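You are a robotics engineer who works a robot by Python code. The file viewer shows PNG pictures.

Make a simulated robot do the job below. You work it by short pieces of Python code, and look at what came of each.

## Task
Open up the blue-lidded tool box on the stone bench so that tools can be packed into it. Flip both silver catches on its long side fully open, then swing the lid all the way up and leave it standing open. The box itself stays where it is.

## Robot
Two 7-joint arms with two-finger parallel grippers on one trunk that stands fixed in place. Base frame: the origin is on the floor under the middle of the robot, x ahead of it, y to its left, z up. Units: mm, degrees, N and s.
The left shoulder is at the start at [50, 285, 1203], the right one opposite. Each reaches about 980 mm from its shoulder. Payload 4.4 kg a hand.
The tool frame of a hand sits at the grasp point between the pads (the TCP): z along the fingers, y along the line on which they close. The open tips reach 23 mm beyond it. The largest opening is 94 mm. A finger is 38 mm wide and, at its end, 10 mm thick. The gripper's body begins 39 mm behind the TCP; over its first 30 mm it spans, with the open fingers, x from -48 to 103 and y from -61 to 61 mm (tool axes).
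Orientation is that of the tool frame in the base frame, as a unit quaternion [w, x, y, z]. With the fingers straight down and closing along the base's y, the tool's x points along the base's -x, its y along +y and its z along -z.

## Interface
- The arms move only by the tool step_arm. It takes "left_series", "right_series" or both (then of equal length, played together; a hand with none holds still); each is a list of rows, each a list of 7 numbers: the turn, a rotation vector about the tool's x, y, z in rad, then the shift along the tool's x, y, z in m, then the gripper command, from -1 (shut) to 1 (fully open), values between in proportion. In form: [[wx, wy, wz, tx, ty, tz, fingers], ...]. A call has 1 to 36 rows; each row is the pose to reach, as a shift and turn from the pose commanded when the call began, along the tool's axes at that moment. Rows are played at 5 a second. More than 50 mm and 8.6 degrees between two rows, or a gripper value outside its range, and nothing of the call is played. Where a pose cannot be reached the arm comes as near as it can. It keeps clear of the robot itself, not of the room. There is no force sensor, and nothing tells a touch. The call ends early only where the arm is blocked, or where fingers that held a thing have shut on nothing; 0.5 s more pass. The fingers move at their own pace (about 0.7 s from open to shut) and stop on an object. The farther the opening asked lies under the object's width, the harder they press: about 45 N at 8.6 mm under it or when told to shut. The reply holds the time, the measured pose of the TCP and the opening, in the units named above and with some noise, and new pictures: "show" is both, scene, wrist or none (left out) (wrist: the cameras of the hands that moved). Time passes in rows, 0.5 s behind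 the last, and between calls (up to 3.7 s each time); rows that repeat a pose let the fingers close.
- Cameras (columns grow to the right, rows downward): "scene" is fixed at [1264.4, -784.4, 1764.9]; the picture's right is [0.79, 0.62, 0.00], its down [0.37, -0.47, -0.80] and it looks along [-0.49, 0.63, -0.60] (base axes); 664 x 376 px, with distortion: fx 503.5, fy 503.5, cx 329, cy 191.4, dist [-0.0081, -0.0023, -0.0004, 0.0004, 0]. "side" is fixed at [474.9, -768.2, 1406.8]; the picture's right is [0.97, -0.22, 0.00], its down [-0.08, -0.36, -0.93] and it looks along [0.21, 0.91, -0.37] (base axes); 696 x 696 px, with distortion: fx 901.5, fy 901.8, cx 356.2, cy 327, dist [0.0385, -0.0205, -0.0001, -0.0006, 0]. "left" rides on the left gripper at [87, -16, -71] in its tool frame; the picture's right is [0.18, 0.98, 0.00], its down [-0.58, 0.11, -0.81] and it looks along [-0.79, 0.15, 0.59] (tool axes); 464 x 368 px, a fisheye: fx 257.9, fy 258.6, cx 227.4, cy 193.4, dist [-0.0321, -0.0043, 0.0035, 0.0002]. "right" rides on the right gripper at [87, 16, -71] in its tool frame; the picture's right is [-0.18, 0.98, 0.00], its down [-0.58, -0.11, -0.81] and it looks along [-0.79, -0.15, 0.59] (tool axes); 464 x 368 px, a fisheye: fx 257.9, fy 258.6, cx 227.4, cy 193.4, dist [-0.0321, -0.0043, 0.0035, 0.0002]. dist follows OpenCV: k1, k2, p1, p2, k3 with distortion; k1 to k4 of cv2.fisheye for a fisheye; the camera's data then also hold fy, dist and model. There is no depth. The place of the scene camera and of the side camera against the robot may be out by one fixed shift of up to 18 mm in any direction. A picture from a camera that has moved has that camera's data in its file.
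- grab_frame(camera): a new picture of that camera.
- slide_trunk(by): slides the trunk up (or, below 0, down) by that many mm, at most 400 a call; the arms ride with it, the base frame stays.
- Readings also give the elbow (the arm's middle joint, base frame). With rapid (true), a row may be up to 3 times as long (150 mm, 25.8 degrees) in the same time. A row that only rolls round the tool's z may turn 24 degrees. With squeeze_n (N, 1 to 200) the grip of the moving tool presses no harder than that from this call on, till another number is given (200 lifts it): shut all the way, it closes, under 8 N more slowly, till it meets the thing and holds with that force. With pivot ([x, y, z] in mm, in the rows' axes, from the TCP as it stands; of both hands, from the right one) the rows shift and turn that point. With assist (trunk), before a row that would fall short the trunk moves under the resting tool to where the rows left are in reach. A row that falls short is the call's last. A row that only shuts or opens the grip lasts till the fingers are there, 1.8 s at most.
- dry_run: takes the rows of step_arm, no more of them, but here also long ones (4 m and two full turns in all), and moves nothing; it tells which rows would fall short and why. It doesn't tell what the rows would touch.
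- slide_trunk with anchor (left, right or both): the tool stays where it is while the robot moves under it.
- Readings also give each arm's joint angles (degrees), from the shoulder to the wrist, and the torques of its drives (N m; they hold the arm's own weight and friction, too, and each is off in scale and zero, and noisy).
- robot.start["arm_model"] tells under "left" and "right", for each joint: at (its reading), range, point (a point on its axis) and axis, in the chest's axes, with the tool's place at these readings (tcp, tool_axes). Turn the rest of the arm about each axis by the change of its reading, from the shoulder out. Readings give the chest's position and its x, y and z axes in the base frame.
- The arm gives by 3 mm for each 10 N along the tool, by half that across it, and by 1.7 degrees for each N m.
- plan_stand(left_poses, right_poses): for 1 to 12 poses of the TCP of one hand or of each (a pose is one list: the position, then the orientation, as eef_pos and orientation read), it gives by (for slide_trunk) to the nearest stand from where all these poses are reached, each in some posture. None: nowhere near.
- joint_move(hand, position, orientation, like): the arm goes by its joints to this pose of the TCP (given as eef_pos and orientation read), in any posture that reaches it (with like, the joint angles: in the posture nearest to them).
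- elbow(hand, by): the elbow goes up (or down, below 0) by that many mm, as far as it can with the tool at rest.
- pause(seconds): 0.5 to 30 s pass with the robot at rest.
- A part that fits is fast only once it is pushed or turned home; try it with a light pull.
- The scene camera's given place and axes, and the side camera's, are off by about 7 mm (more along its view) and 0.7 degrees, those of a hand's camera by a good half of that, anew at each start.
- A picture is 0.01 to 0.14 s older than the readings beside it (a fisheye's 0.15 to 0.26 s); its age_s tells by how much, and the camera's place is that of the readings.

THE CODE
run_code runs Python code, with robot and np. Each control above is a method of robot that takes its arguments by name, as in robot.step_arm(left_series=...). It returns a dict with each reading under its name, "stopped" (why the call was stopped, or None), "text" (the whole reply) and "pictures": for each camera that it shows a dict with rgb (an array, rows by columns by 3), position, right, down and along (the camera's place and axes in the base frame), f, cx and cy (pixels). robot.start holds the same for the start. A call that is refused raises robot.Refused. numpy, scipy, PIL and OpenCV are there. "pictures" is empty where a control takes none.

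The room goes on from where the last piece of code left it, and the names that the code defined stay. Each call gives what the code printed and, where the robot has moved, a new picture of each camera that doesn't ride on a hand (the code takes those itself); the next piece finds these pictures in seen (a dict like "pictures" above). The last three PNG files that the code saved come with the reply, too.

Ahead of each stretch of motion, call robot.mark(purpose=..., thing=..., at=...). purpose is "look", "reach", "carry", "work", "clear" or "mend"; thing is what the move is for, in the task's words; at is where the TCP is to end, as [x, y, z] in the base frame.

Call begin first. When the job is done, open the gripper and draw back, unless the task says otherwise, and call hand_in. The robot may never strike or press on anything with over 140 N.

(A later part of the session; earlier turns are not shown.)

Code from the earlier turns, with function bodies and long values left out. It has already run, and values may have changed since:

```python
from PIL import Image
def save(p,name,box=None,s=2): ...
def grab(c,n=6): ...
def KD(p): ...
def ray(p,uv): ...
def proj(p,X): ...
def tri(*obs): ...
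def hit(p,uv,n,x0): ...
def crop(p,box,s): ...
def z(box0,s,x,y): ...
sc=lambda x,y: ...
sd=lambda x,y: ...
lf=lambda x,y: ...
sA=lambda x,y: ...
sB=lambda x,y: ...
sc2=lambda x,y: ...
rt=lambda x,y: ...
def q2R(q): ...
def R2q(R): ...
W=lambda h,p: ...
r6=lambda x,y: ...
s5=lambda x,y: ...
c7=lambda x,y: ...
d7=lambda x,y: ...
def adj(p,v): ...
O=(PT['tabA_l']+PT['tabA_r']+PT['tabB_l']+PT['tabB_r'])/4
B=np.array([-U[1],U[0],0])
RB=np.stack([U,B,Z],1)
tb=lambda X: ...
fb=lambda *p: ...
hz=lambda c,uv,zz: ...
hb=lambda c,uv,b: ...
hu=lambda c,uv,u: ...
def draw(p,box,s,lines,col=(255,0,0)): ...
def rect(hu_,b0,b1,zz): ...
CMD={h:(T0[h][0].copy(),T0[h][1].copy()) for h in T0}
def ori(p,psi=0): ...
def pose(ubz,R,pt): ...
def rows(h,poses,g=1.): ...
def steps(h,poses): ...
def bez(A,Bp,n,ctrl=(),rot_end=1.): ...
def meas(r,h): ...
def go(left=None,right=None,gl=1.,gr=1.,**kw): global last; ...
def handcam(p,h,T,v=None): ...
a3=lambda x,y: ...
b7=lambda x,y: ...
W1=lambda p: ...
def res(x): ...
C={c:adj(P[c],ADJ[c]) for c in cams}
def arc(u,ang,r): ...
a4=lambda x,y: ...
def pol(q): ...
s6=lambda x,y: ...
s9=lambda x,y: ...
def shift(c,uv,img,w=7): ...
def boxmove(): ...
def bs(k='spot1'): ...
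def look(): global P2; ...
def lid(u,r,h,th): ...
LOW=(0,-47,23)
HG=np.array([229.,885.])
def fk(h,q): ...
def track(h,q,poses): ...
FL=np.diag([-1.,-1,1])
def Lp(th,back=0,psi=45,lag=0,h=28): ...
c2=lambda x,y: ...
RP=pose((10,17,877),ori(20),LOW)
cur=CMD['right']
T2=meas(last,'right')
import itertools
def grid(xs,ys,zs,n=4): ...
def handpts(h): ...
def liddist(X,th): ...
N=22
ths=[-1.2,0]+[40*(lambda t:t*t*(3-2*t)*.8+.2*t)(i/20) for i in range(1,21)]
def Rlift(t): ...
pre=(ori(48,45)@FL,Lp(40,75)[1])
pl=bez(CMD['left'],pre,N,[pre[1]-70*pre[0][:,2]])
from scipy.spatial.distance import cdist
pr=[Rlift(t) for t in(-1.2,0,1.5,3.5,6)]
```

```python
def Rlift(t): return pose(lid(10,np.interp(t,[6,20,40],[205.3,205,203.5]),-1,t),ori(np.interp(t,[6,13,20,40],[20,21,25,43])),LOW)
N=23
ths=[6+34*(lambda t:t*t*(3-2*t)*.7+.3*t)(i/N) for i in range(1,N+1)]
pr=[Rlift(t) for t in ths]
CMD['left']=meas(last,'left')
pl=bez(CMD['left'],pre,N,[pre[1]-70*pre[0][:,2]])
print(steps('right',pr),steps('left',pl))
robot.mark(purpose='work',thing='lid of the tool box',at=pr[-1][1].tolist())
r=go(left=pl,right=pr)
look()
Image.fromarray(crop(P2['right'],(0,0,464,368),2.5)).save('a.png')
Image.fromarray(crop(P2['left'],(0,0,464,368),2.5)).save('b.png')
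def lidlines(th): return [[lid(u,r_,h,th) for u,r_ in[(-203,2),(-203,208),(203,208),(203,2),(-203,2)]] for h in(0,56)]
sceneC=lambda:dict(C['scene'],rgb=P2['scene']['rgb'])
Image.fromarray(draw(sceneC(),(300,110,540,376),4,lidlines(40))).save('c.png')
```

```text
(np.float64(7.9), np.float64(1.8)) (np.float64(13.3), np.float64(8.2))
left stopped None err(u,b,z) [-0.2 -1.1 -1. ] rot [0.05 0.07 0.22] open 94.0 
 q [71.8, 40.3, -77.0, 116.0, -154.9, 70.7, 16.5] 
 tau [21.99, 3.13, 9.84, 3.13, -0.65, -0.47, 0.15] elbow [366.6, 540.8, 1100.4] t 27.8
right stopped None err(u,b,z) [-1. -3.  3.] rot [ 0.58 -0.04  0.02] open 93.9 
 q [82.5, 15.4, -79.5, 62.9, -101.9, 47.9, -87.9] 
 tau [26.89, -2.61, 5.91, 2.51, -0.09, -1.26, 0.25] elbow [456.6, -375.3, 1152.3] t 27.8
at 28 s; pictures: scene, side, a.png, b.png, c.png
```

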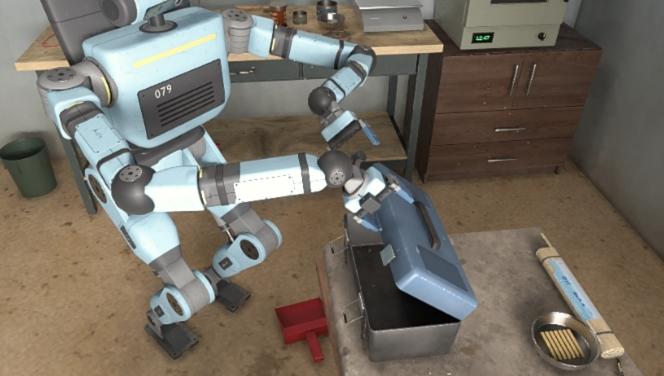

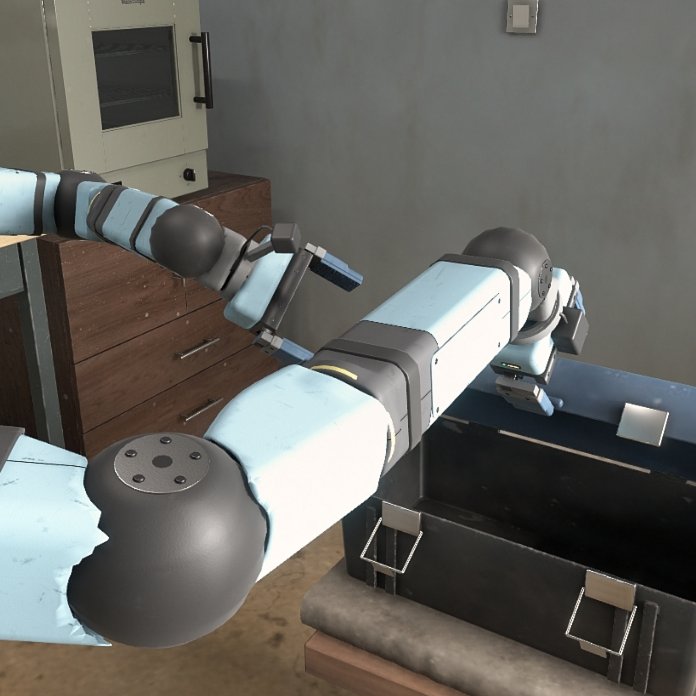

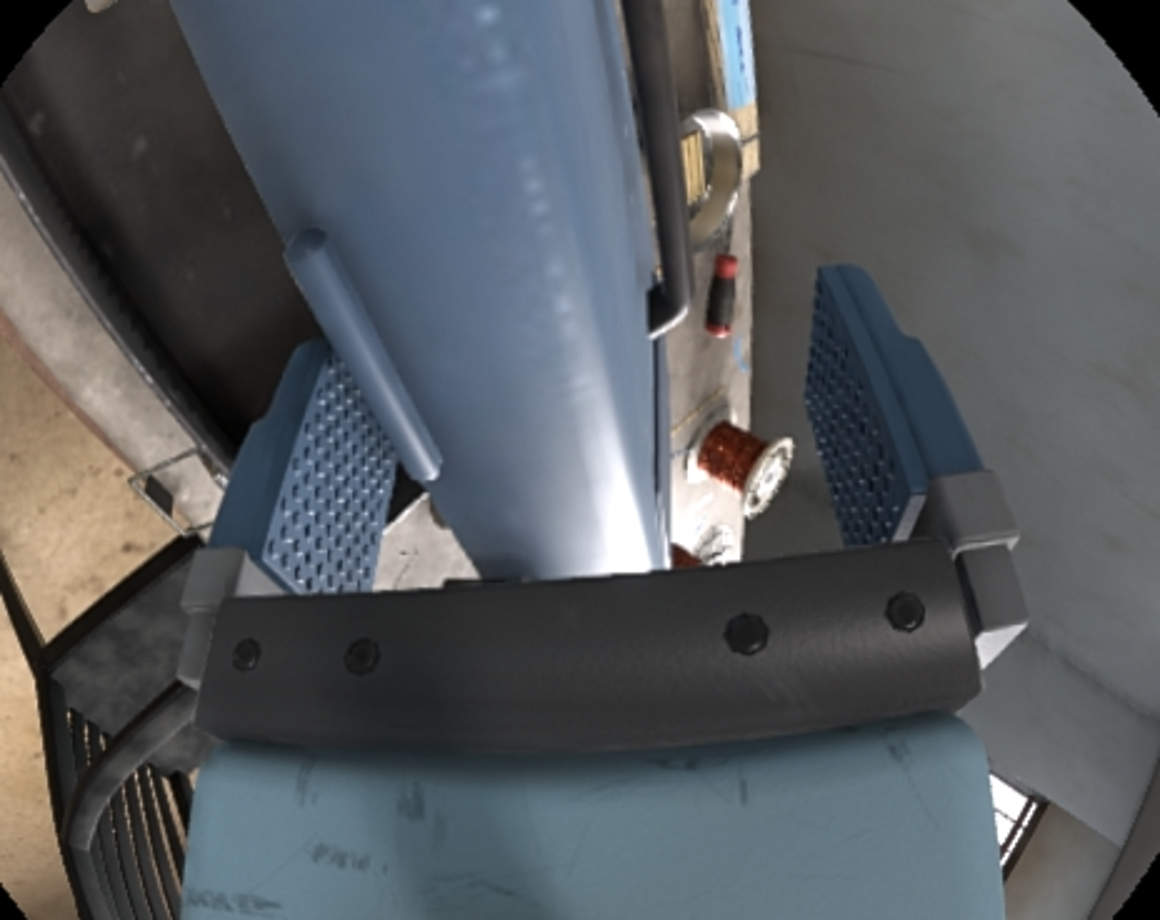

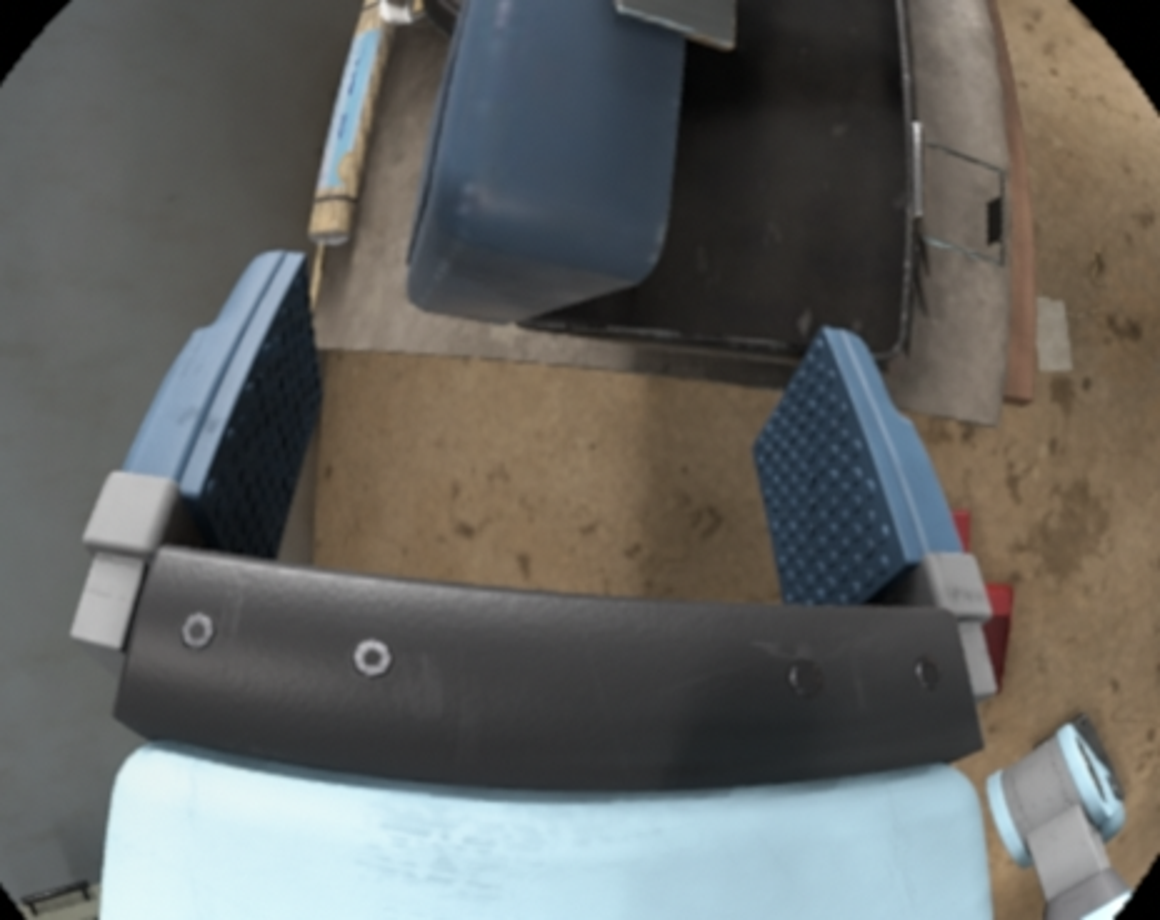

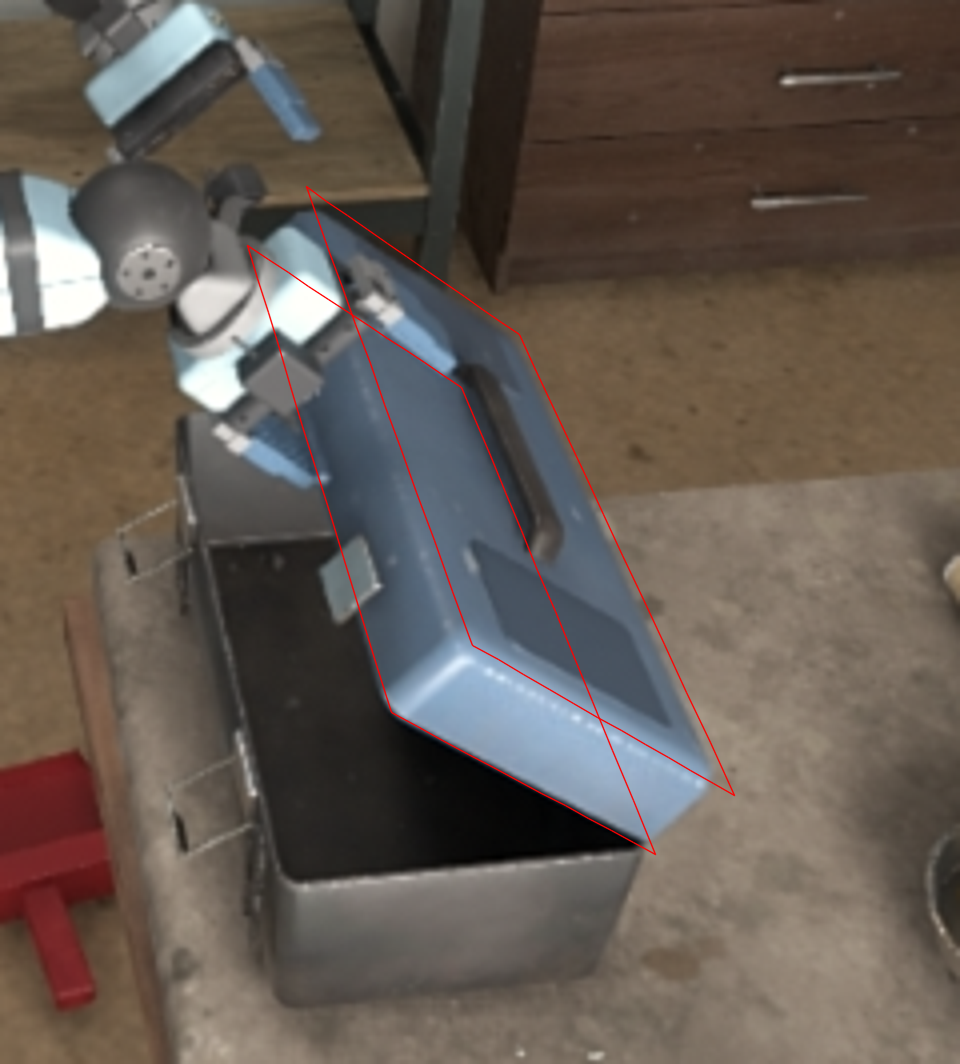

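```python
print('hinge',[hb('side',(575,451),b) for b in(225,229,233)])
def Lq(th,lag=0,h=47):
    R=ori(th-lag,45)@FL;return (R,fb(lid(-184,188,h,th)))
tgt=Lq(40,-3,42)
pl=bez(CMD['left'],tgt,7,[Lq(40,0,28)[1]-10*tgt[0][:,2]])
print(steps('left',pl),[round(liddist(handpts('left')@L[0].T+L[1],40.3),1) for L in pl])
print(robot.dry_run(left_series=rows('left',pl+[Lq(t) for t in range(45,116,5)]))['text'])
robot.mark(purpose='reach',thing='lid of the tool box',at=tgt[1].tolist())
r=go(left=pl)
look()
Image.fromarray(crop(P2['left'],(0,0,464,368),2.5)).save('a.png')
```

```text
hinge [array([  6.9, 225. , 888.6]), array([  5.7, 229. , 886.4]), array([  4.5, 233. , 884.1])]
(np.float64(17.2), np.float64(1.1)) [np.float64(24.1), np.float64(17.9), np.float64(16.7), np.float64(17.3), np.float64(13.5), np.float64(8.4), np.float64(5.1)]
every row is in reach
left stopped None err(u,b,z) [ 0.8 -0.2  1.5] rot [-0.22  0.13 -0.02] open 94.0 
 q [72.1, 35.6, -79.3, 102.8, -159.1, 62.9, 12.7] 
 tau [24.0, 3.45, 10.33, 4.06, -0.68, -0.58, -0.03] elbow [386.3, 514.0, 1098.2] t 29.5
at 30 s; pictures: scene, side, a.png
```

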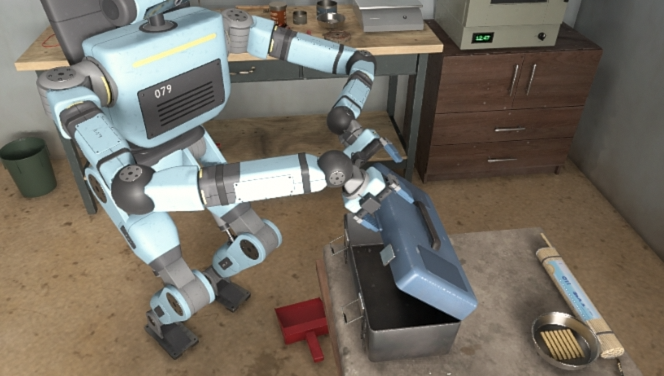

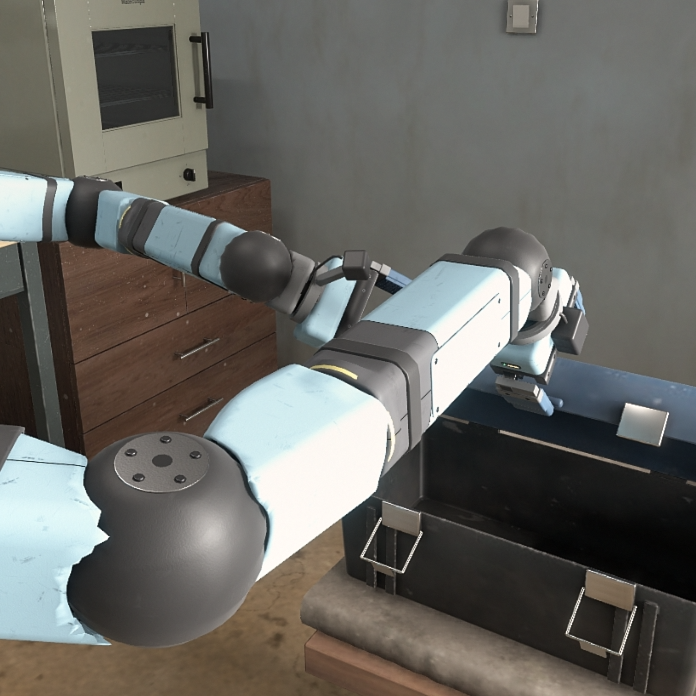

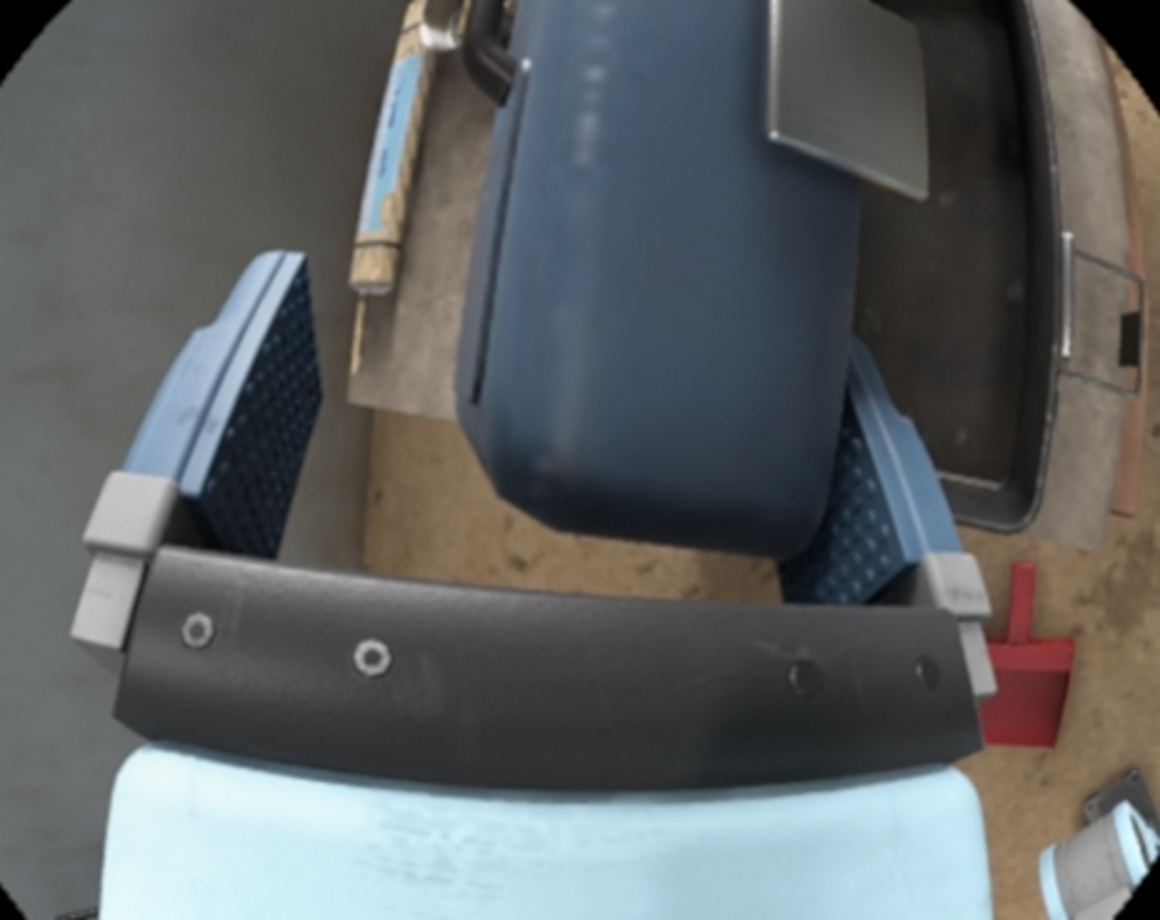

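```python
N=16;ss=lambda t:t*t*(3-2*t)
pl=[Lq(40.3+48.7*ss(i/N),-3*(1-i/N)) for i in range(1,N+1)]
cur=CMD['right'];end=(cur[0],cur[1]+RB@[25,-115,55])
pr=bez(cur,end,N,[cur[1]-55*cur[0][:,2]])
print(steps('left',pl),steps('right',pr),[round(cdist(handpts('left')@L[0].T+L[1],handpts('right')@R[0].T+R[1]).min()) for L,R in zip(pl,pr)])
d=robot.dry_run(left_series=rows('left',pl),right_series=rows('right',pr))['text'];print(d)
if 'every row' in d:
    robot.mark(purpose='work',thing='lid of the tool box',at=pl[-1][1].tolist())
    r=go(left=pl,right=pr)
    look()
    Image.fromarray(crop(P2['left'],(0,0,464,368),2.5)).save('a.png')
    Image.fromarray(draw(sceneC(),(320,90,560,376),4,lidlines(89))).save('b.png')
```

```text
(np.float64(15.4), np.float64(4.4)) (np.float64(12.3), np.float64(0.0)) [51, 51, 51, 53, 64, 84, 112, 143, 176, 201, 215, 230, 243, 254, 261, 263]
every row is in reach
left stopped None err(u,b,z) [ 0.1 -1.3  0.9] rot [-0.28  0.01  0.05] open 94.0 
 q [75.6, 35.8, -66.0, 70.6, -94.9, 56.5, -17.3] 
 tau [29.68, 1.71, 9.42, 5.21, 0.69, -0.96, -0.08] elbow [389.8, 516.2, 1125.5] t 33.0
right stopped None err(u,b,z) [ 0.8  1.1 -0.5] rot [ 0.01 -0.06 -0.01] open 93.9 
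 q [84.3, 32.0, -77.4, 83.3, -100.9, 52.1, -83.3] 
 tau [26.69, 1.74, 7.11, 1.94, -0.15, -0.56, 0.23] elbow [414.9, -488.6, 1170.0] t 33.0
at 33 s; pictures: scene, side, a.png, b.png
```

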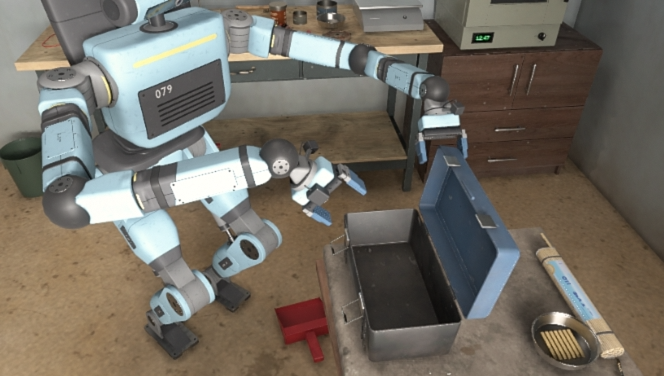

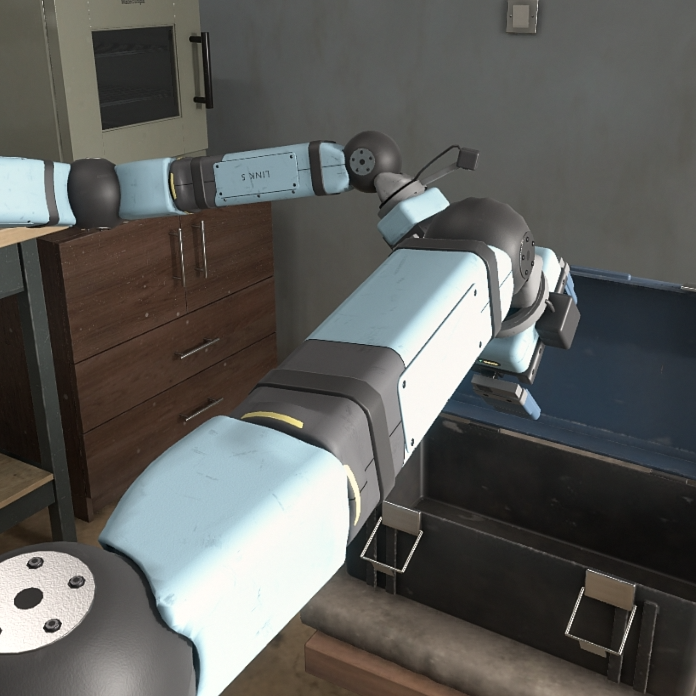

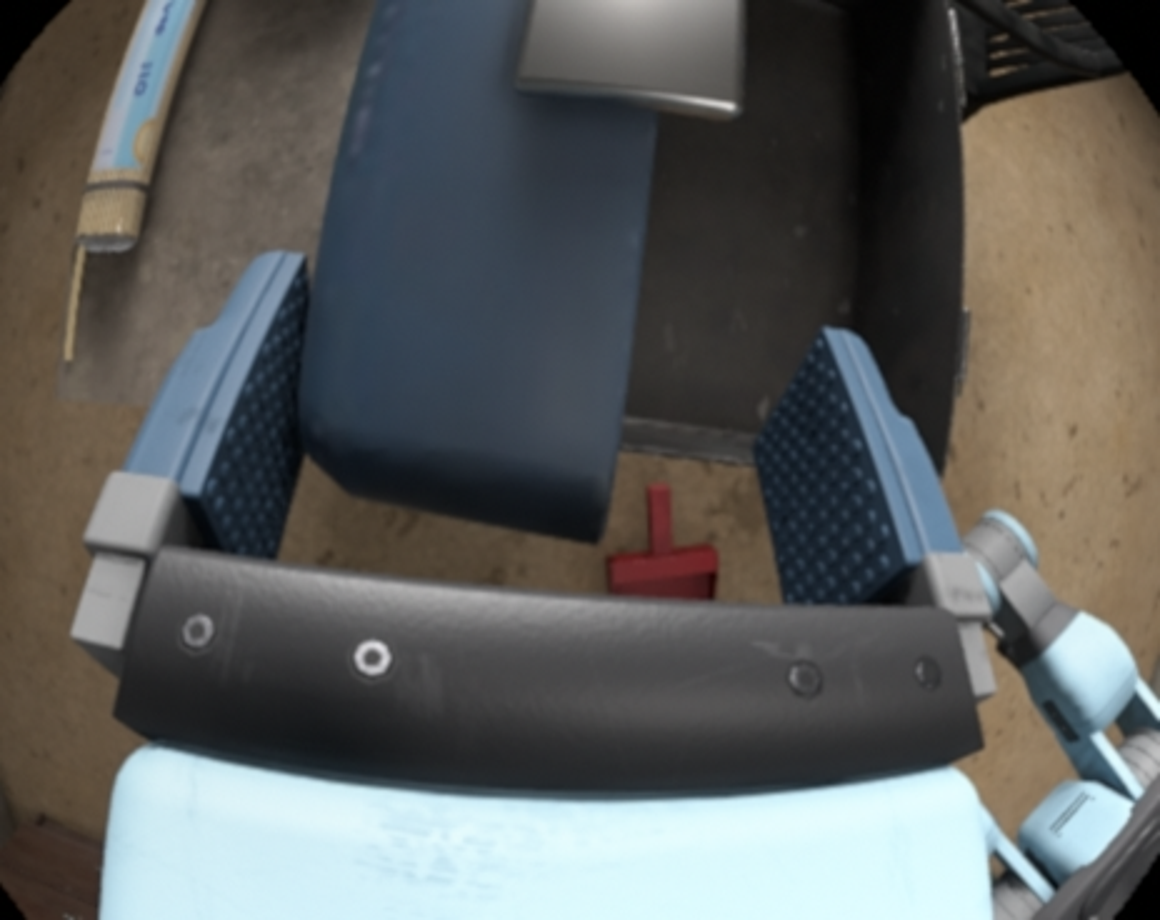

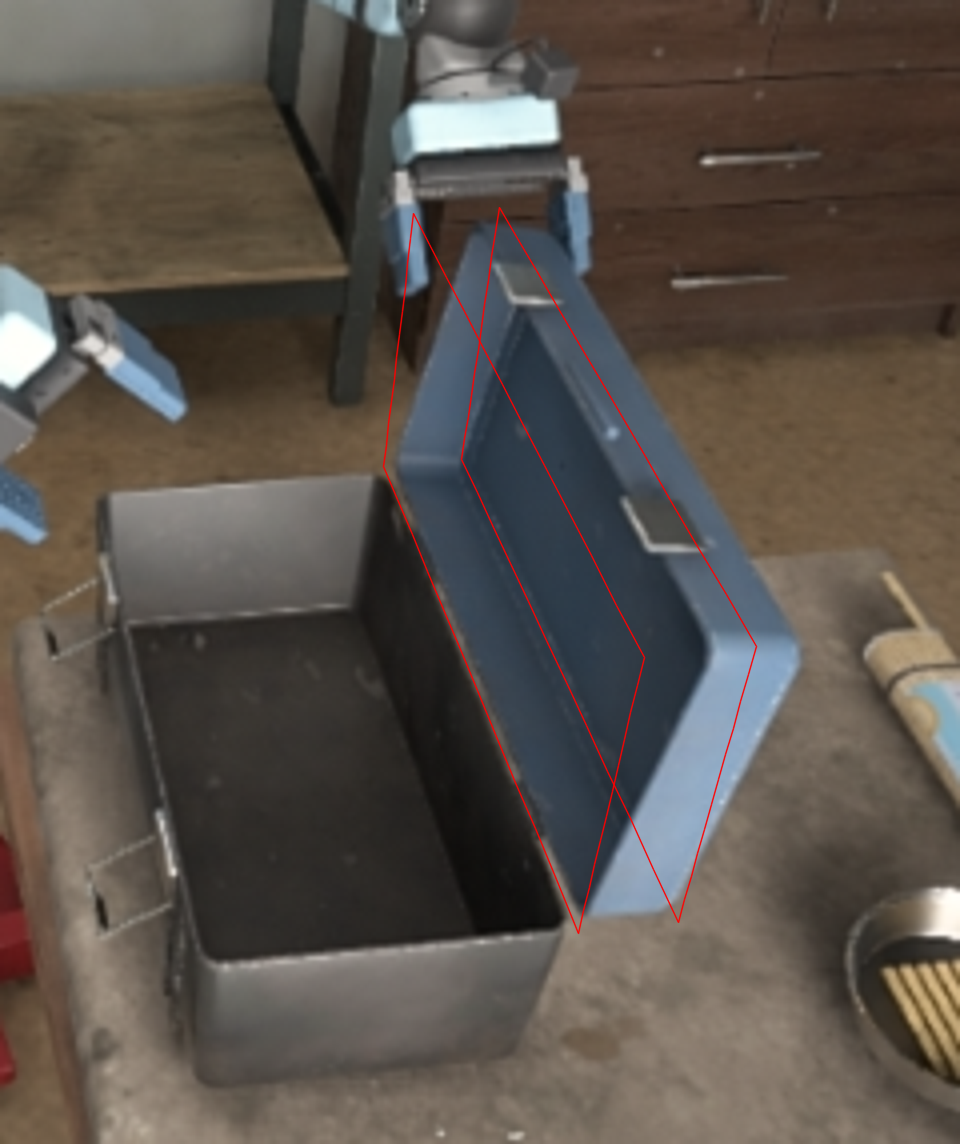

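```python
pl=[Lq(89+10.5*ss(i/6),3*i/6) for i in range(1,7)]
robot.mark(purpose='work',thing='lid of the tool box',at=pl[-1][1].tolist())
r=go(left=pl)
look()
Image.fromarray(crop(P2['left'],(0,0,464,368),2.5)).save('a.png')
Image.fromarray(draw(sceneC(),(320,90,560,376),4,lidlines(110))).save('b.png')
```

```text
left stopped None err(u,b,z) [-0.9 -3.2  0.9] rot [ 0.16  0.22 -0.01] open 94.0 
 q [75.0, 33.1, -63.0, 60.6, -87.2, 59.8, -23.9] 
 tau [29.2, 4.23, 8.87, 5.14, 0.56, -0.76, -0.05] elbow [403.2, 496.9, 1117.9] t 35.2
at 35 s; pictures: scene, side, a.png, b.png
```

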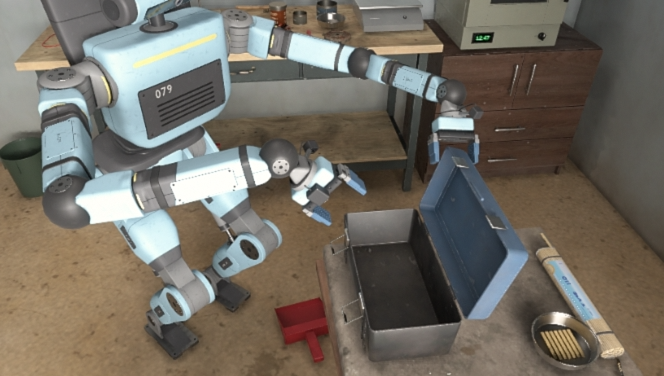

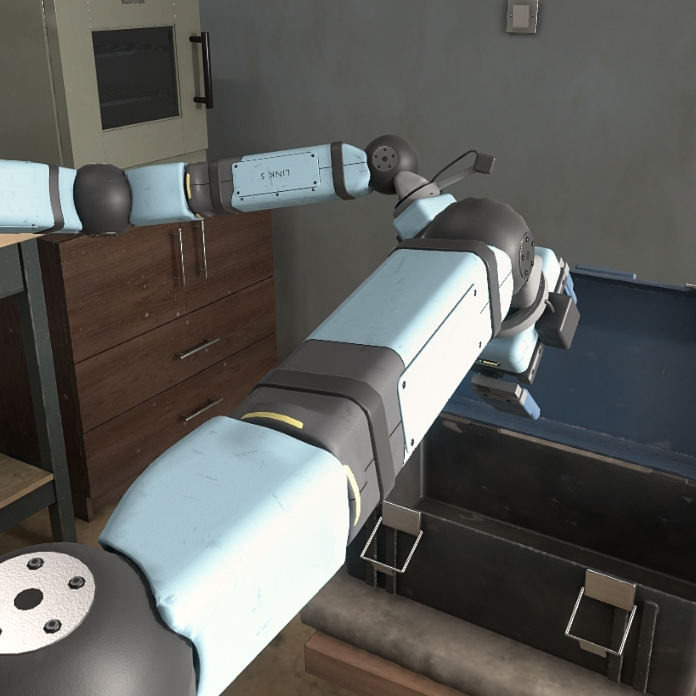

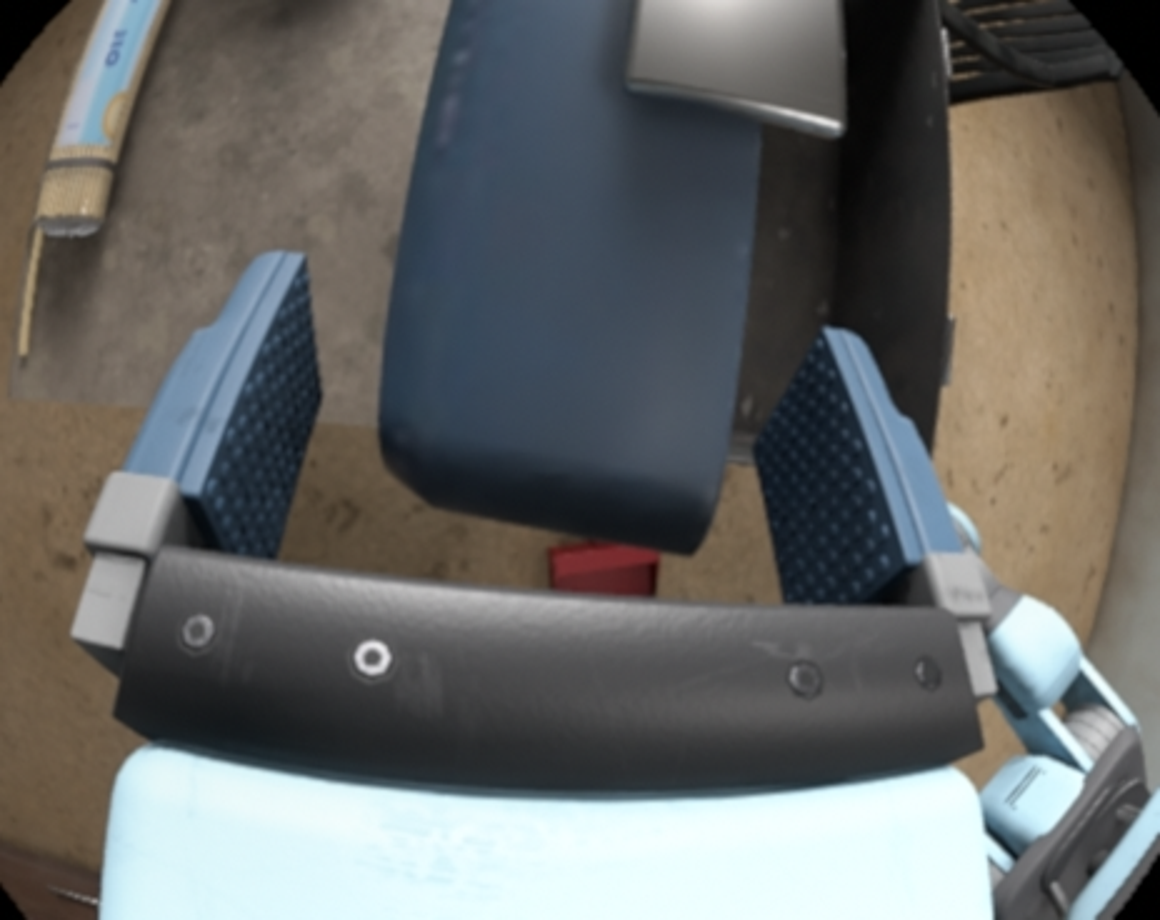

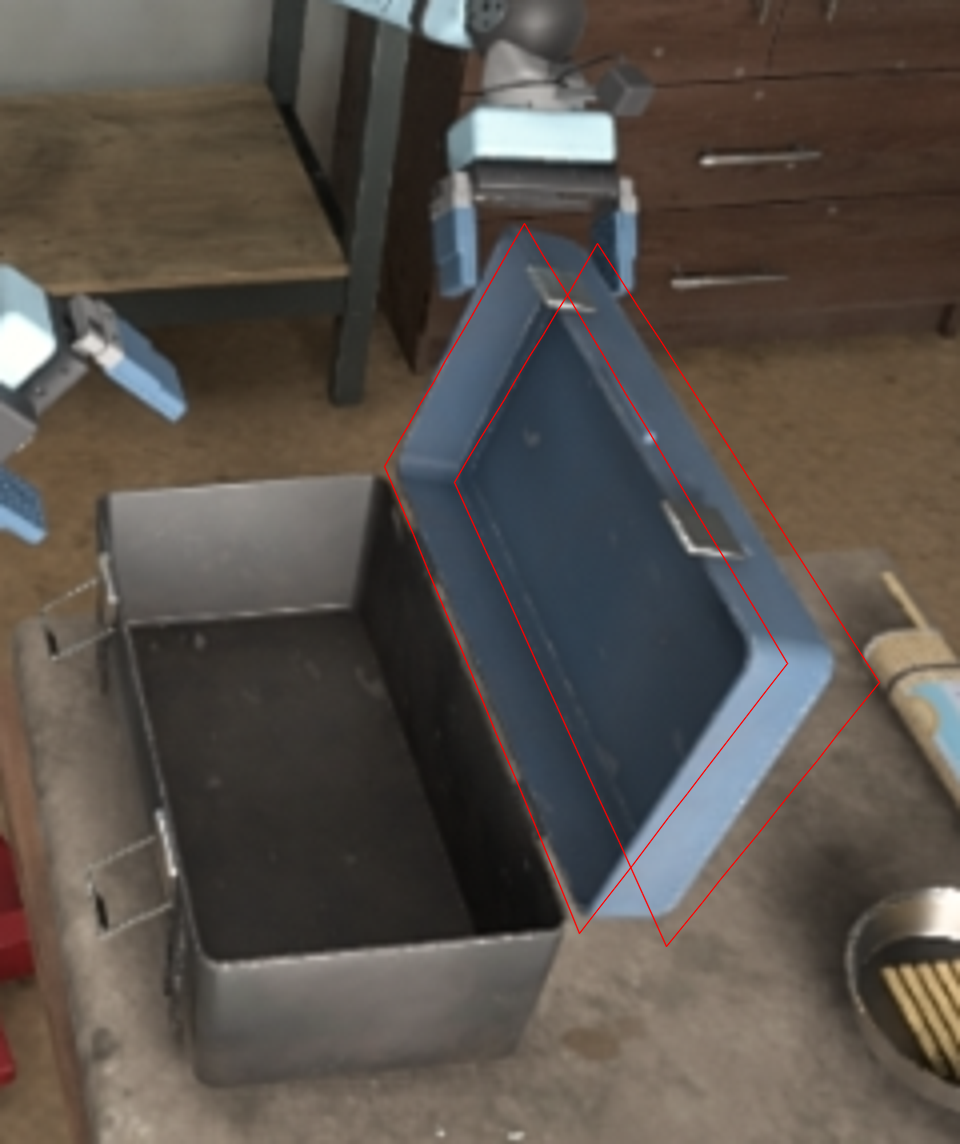

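```python
before=P2
cur=CMD['left'];end=(cur[0],cur[1]-125*cur[0][:,2]-85*B)
pl=bez(cur,end,9,[cur[1]-115*cur[0][:,2]-10*B])
print(steps('left',pl),[round(liddist(handpts('left')@L[0].T+L[1],105.5),1) for L in pl])
d=robot.dry_run(left_series=rows('left',pl))['text'];print(d)
if 'every row' in d:
    robot.mark(purpose='clear',thing='lid of the tool box',at=end[1].tolist())
    r=go(left=pl)
    look()
    Image.fromarray(crop(P2['right'],(0,0,464,368),2.5)).save('a.png')
    Image.fromarray(draw(sceneC(),(320,90,560,376),4,lidlines(105))).save('b.png')
    Image.fromarray(crop(P2['side'],(340,480,696,696),4)).save('c.png')
    print('box shift px',shift('scene',(372,355),P2['scene']['rgb']),shift('scene',(446,350),P2['scene']['rgb']),shift('side',(392,590),P2['side']['rgb']))
    print('lid change',np.abs(P2['scene']['rgb'][190:320,470:535].astype(float)-before['scene']['rgb'][190:320,470:535]).mean())
```

```text
(np.float64(26.6), np.float64(0.0)) [np.float64(15.5), np.float64(13.5), np.float64(9.8), np.float64(20.0), np.float64(41.8), np.float64(57.1), np.float64(63.8), np.float64(66.4), np.float64(66.8)]
every row is in reach
left stopped None err(u,b,z) [ 0.8  0.1 -0.9] rot [ 0.16  0.22 -0.01] open 94.0 
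 q [76.7, 47.6, -61.5, 87.7, -88.4, 64.0, -6.8] 
 tau [25.09, 3.79, 9.79, 3.4, 0.56, -0.77, -0.02] elbow [342.6, 583.0, 1143.2] t 37.3
box shift px (array([1.125, 0.   ]), 0.97) (array([1.125, 0.375]), 0.97) (array([ 1.75 , -1.875]), 0.98)
lid change 0.6880078895463511
at 37 s; pictures: scene, side, a.png, b.png, c.png
```

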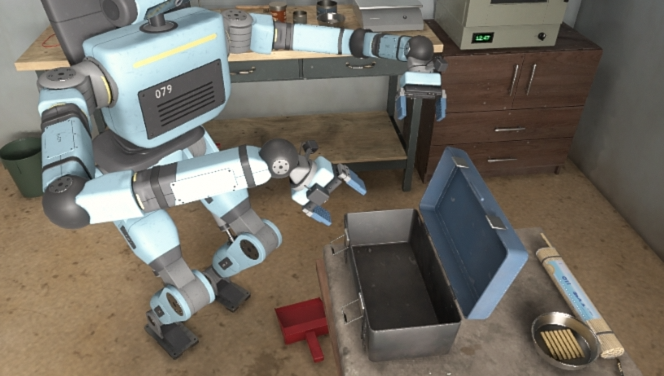

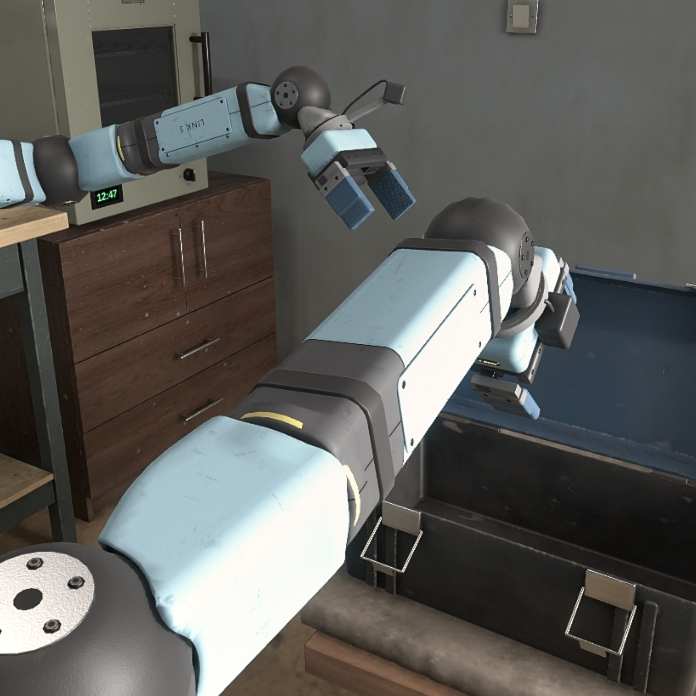

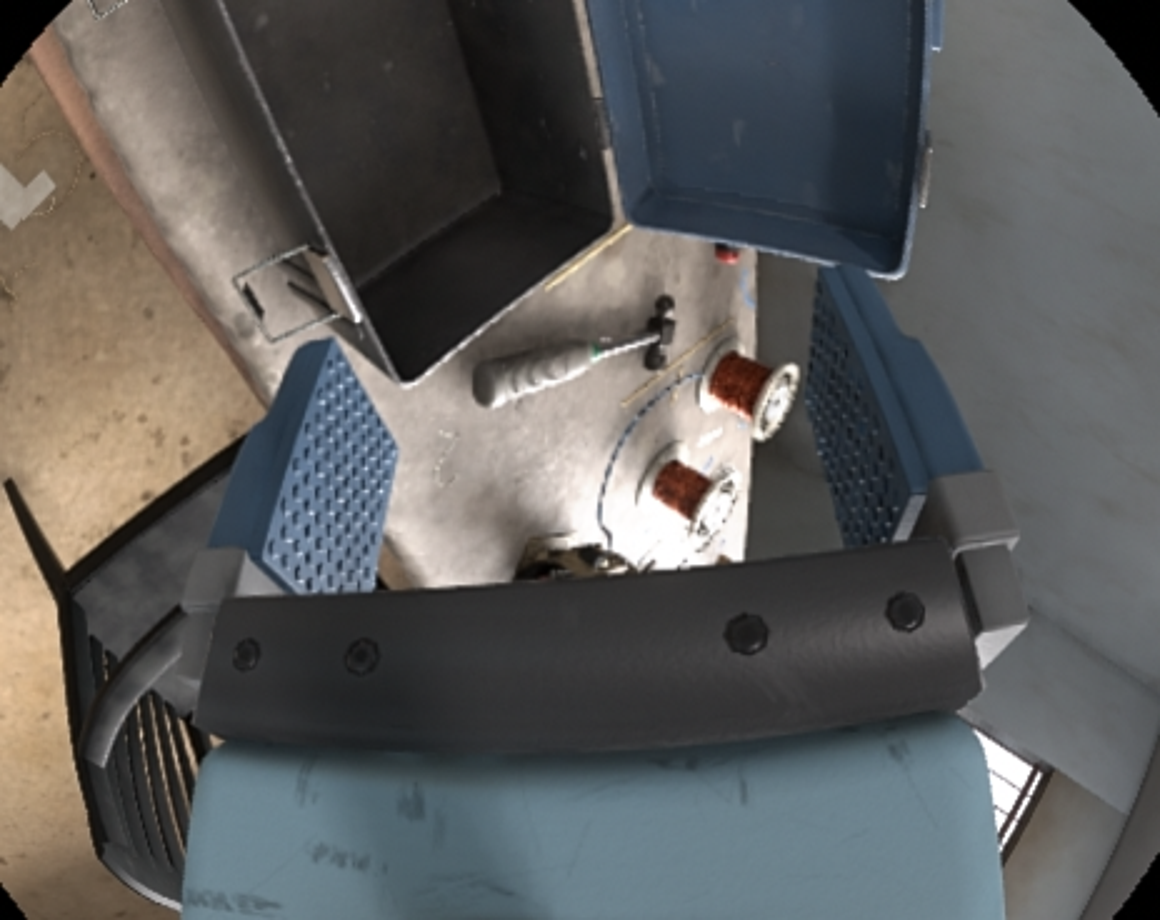

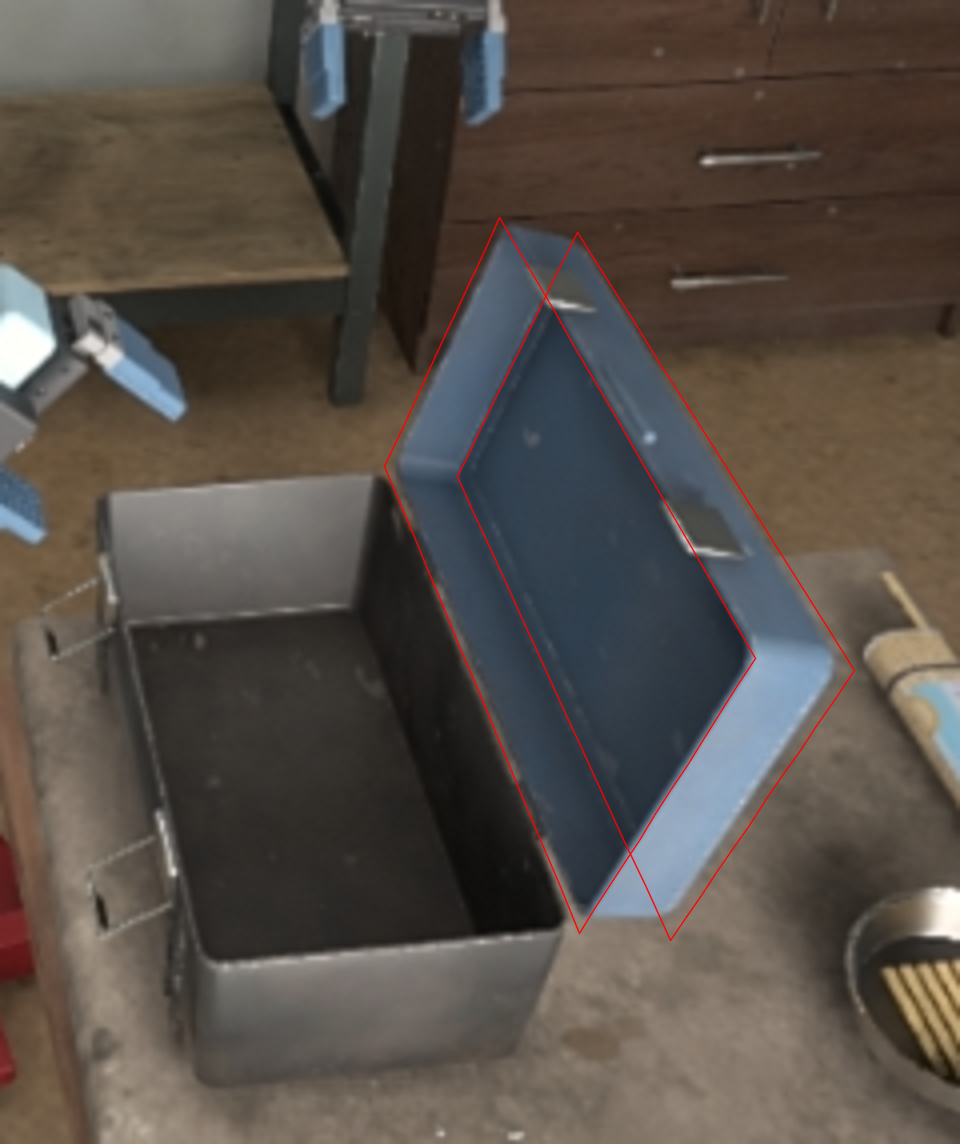

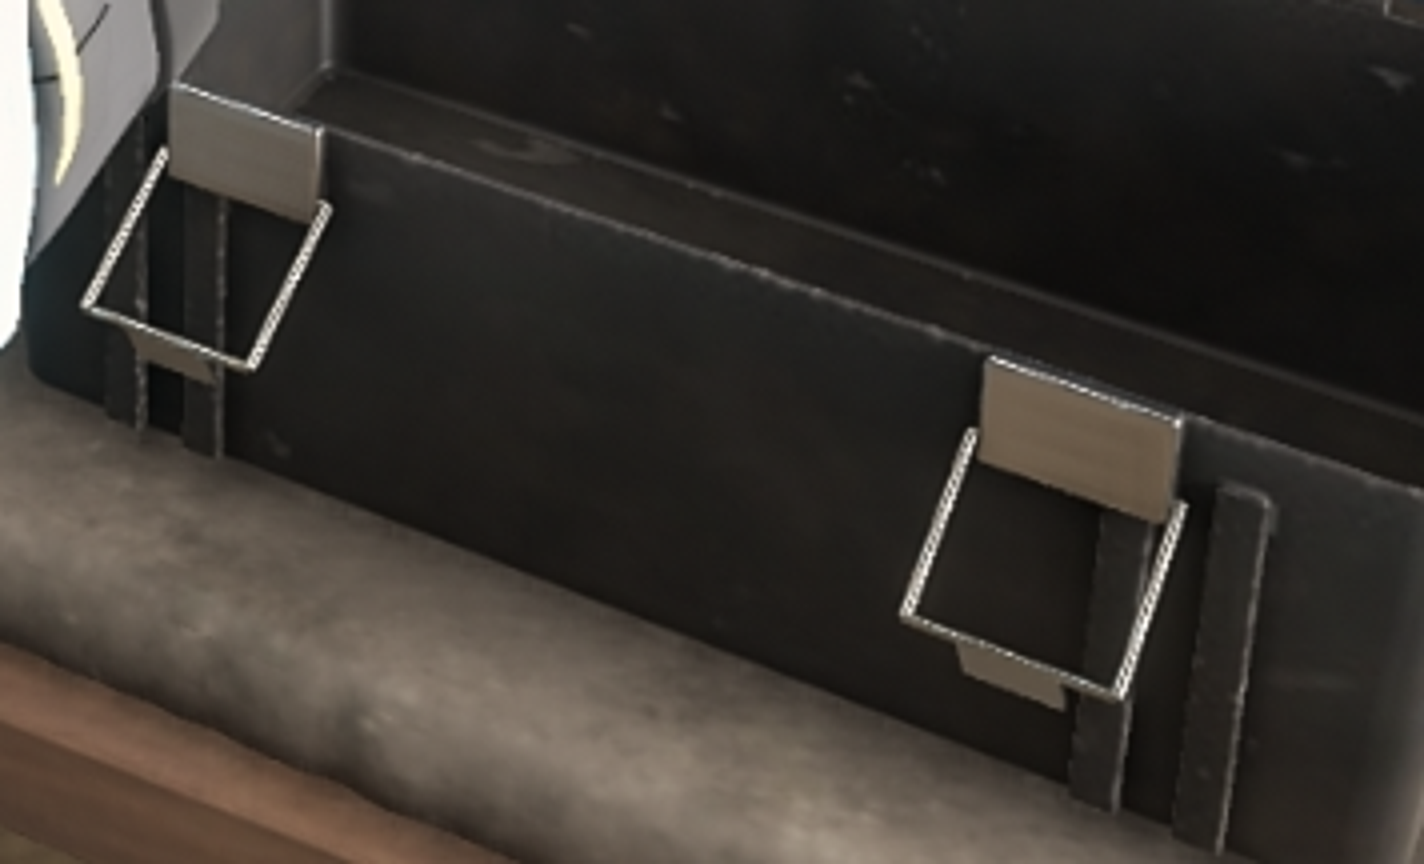

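Request:
hand_in()

```text
Handed in.
```

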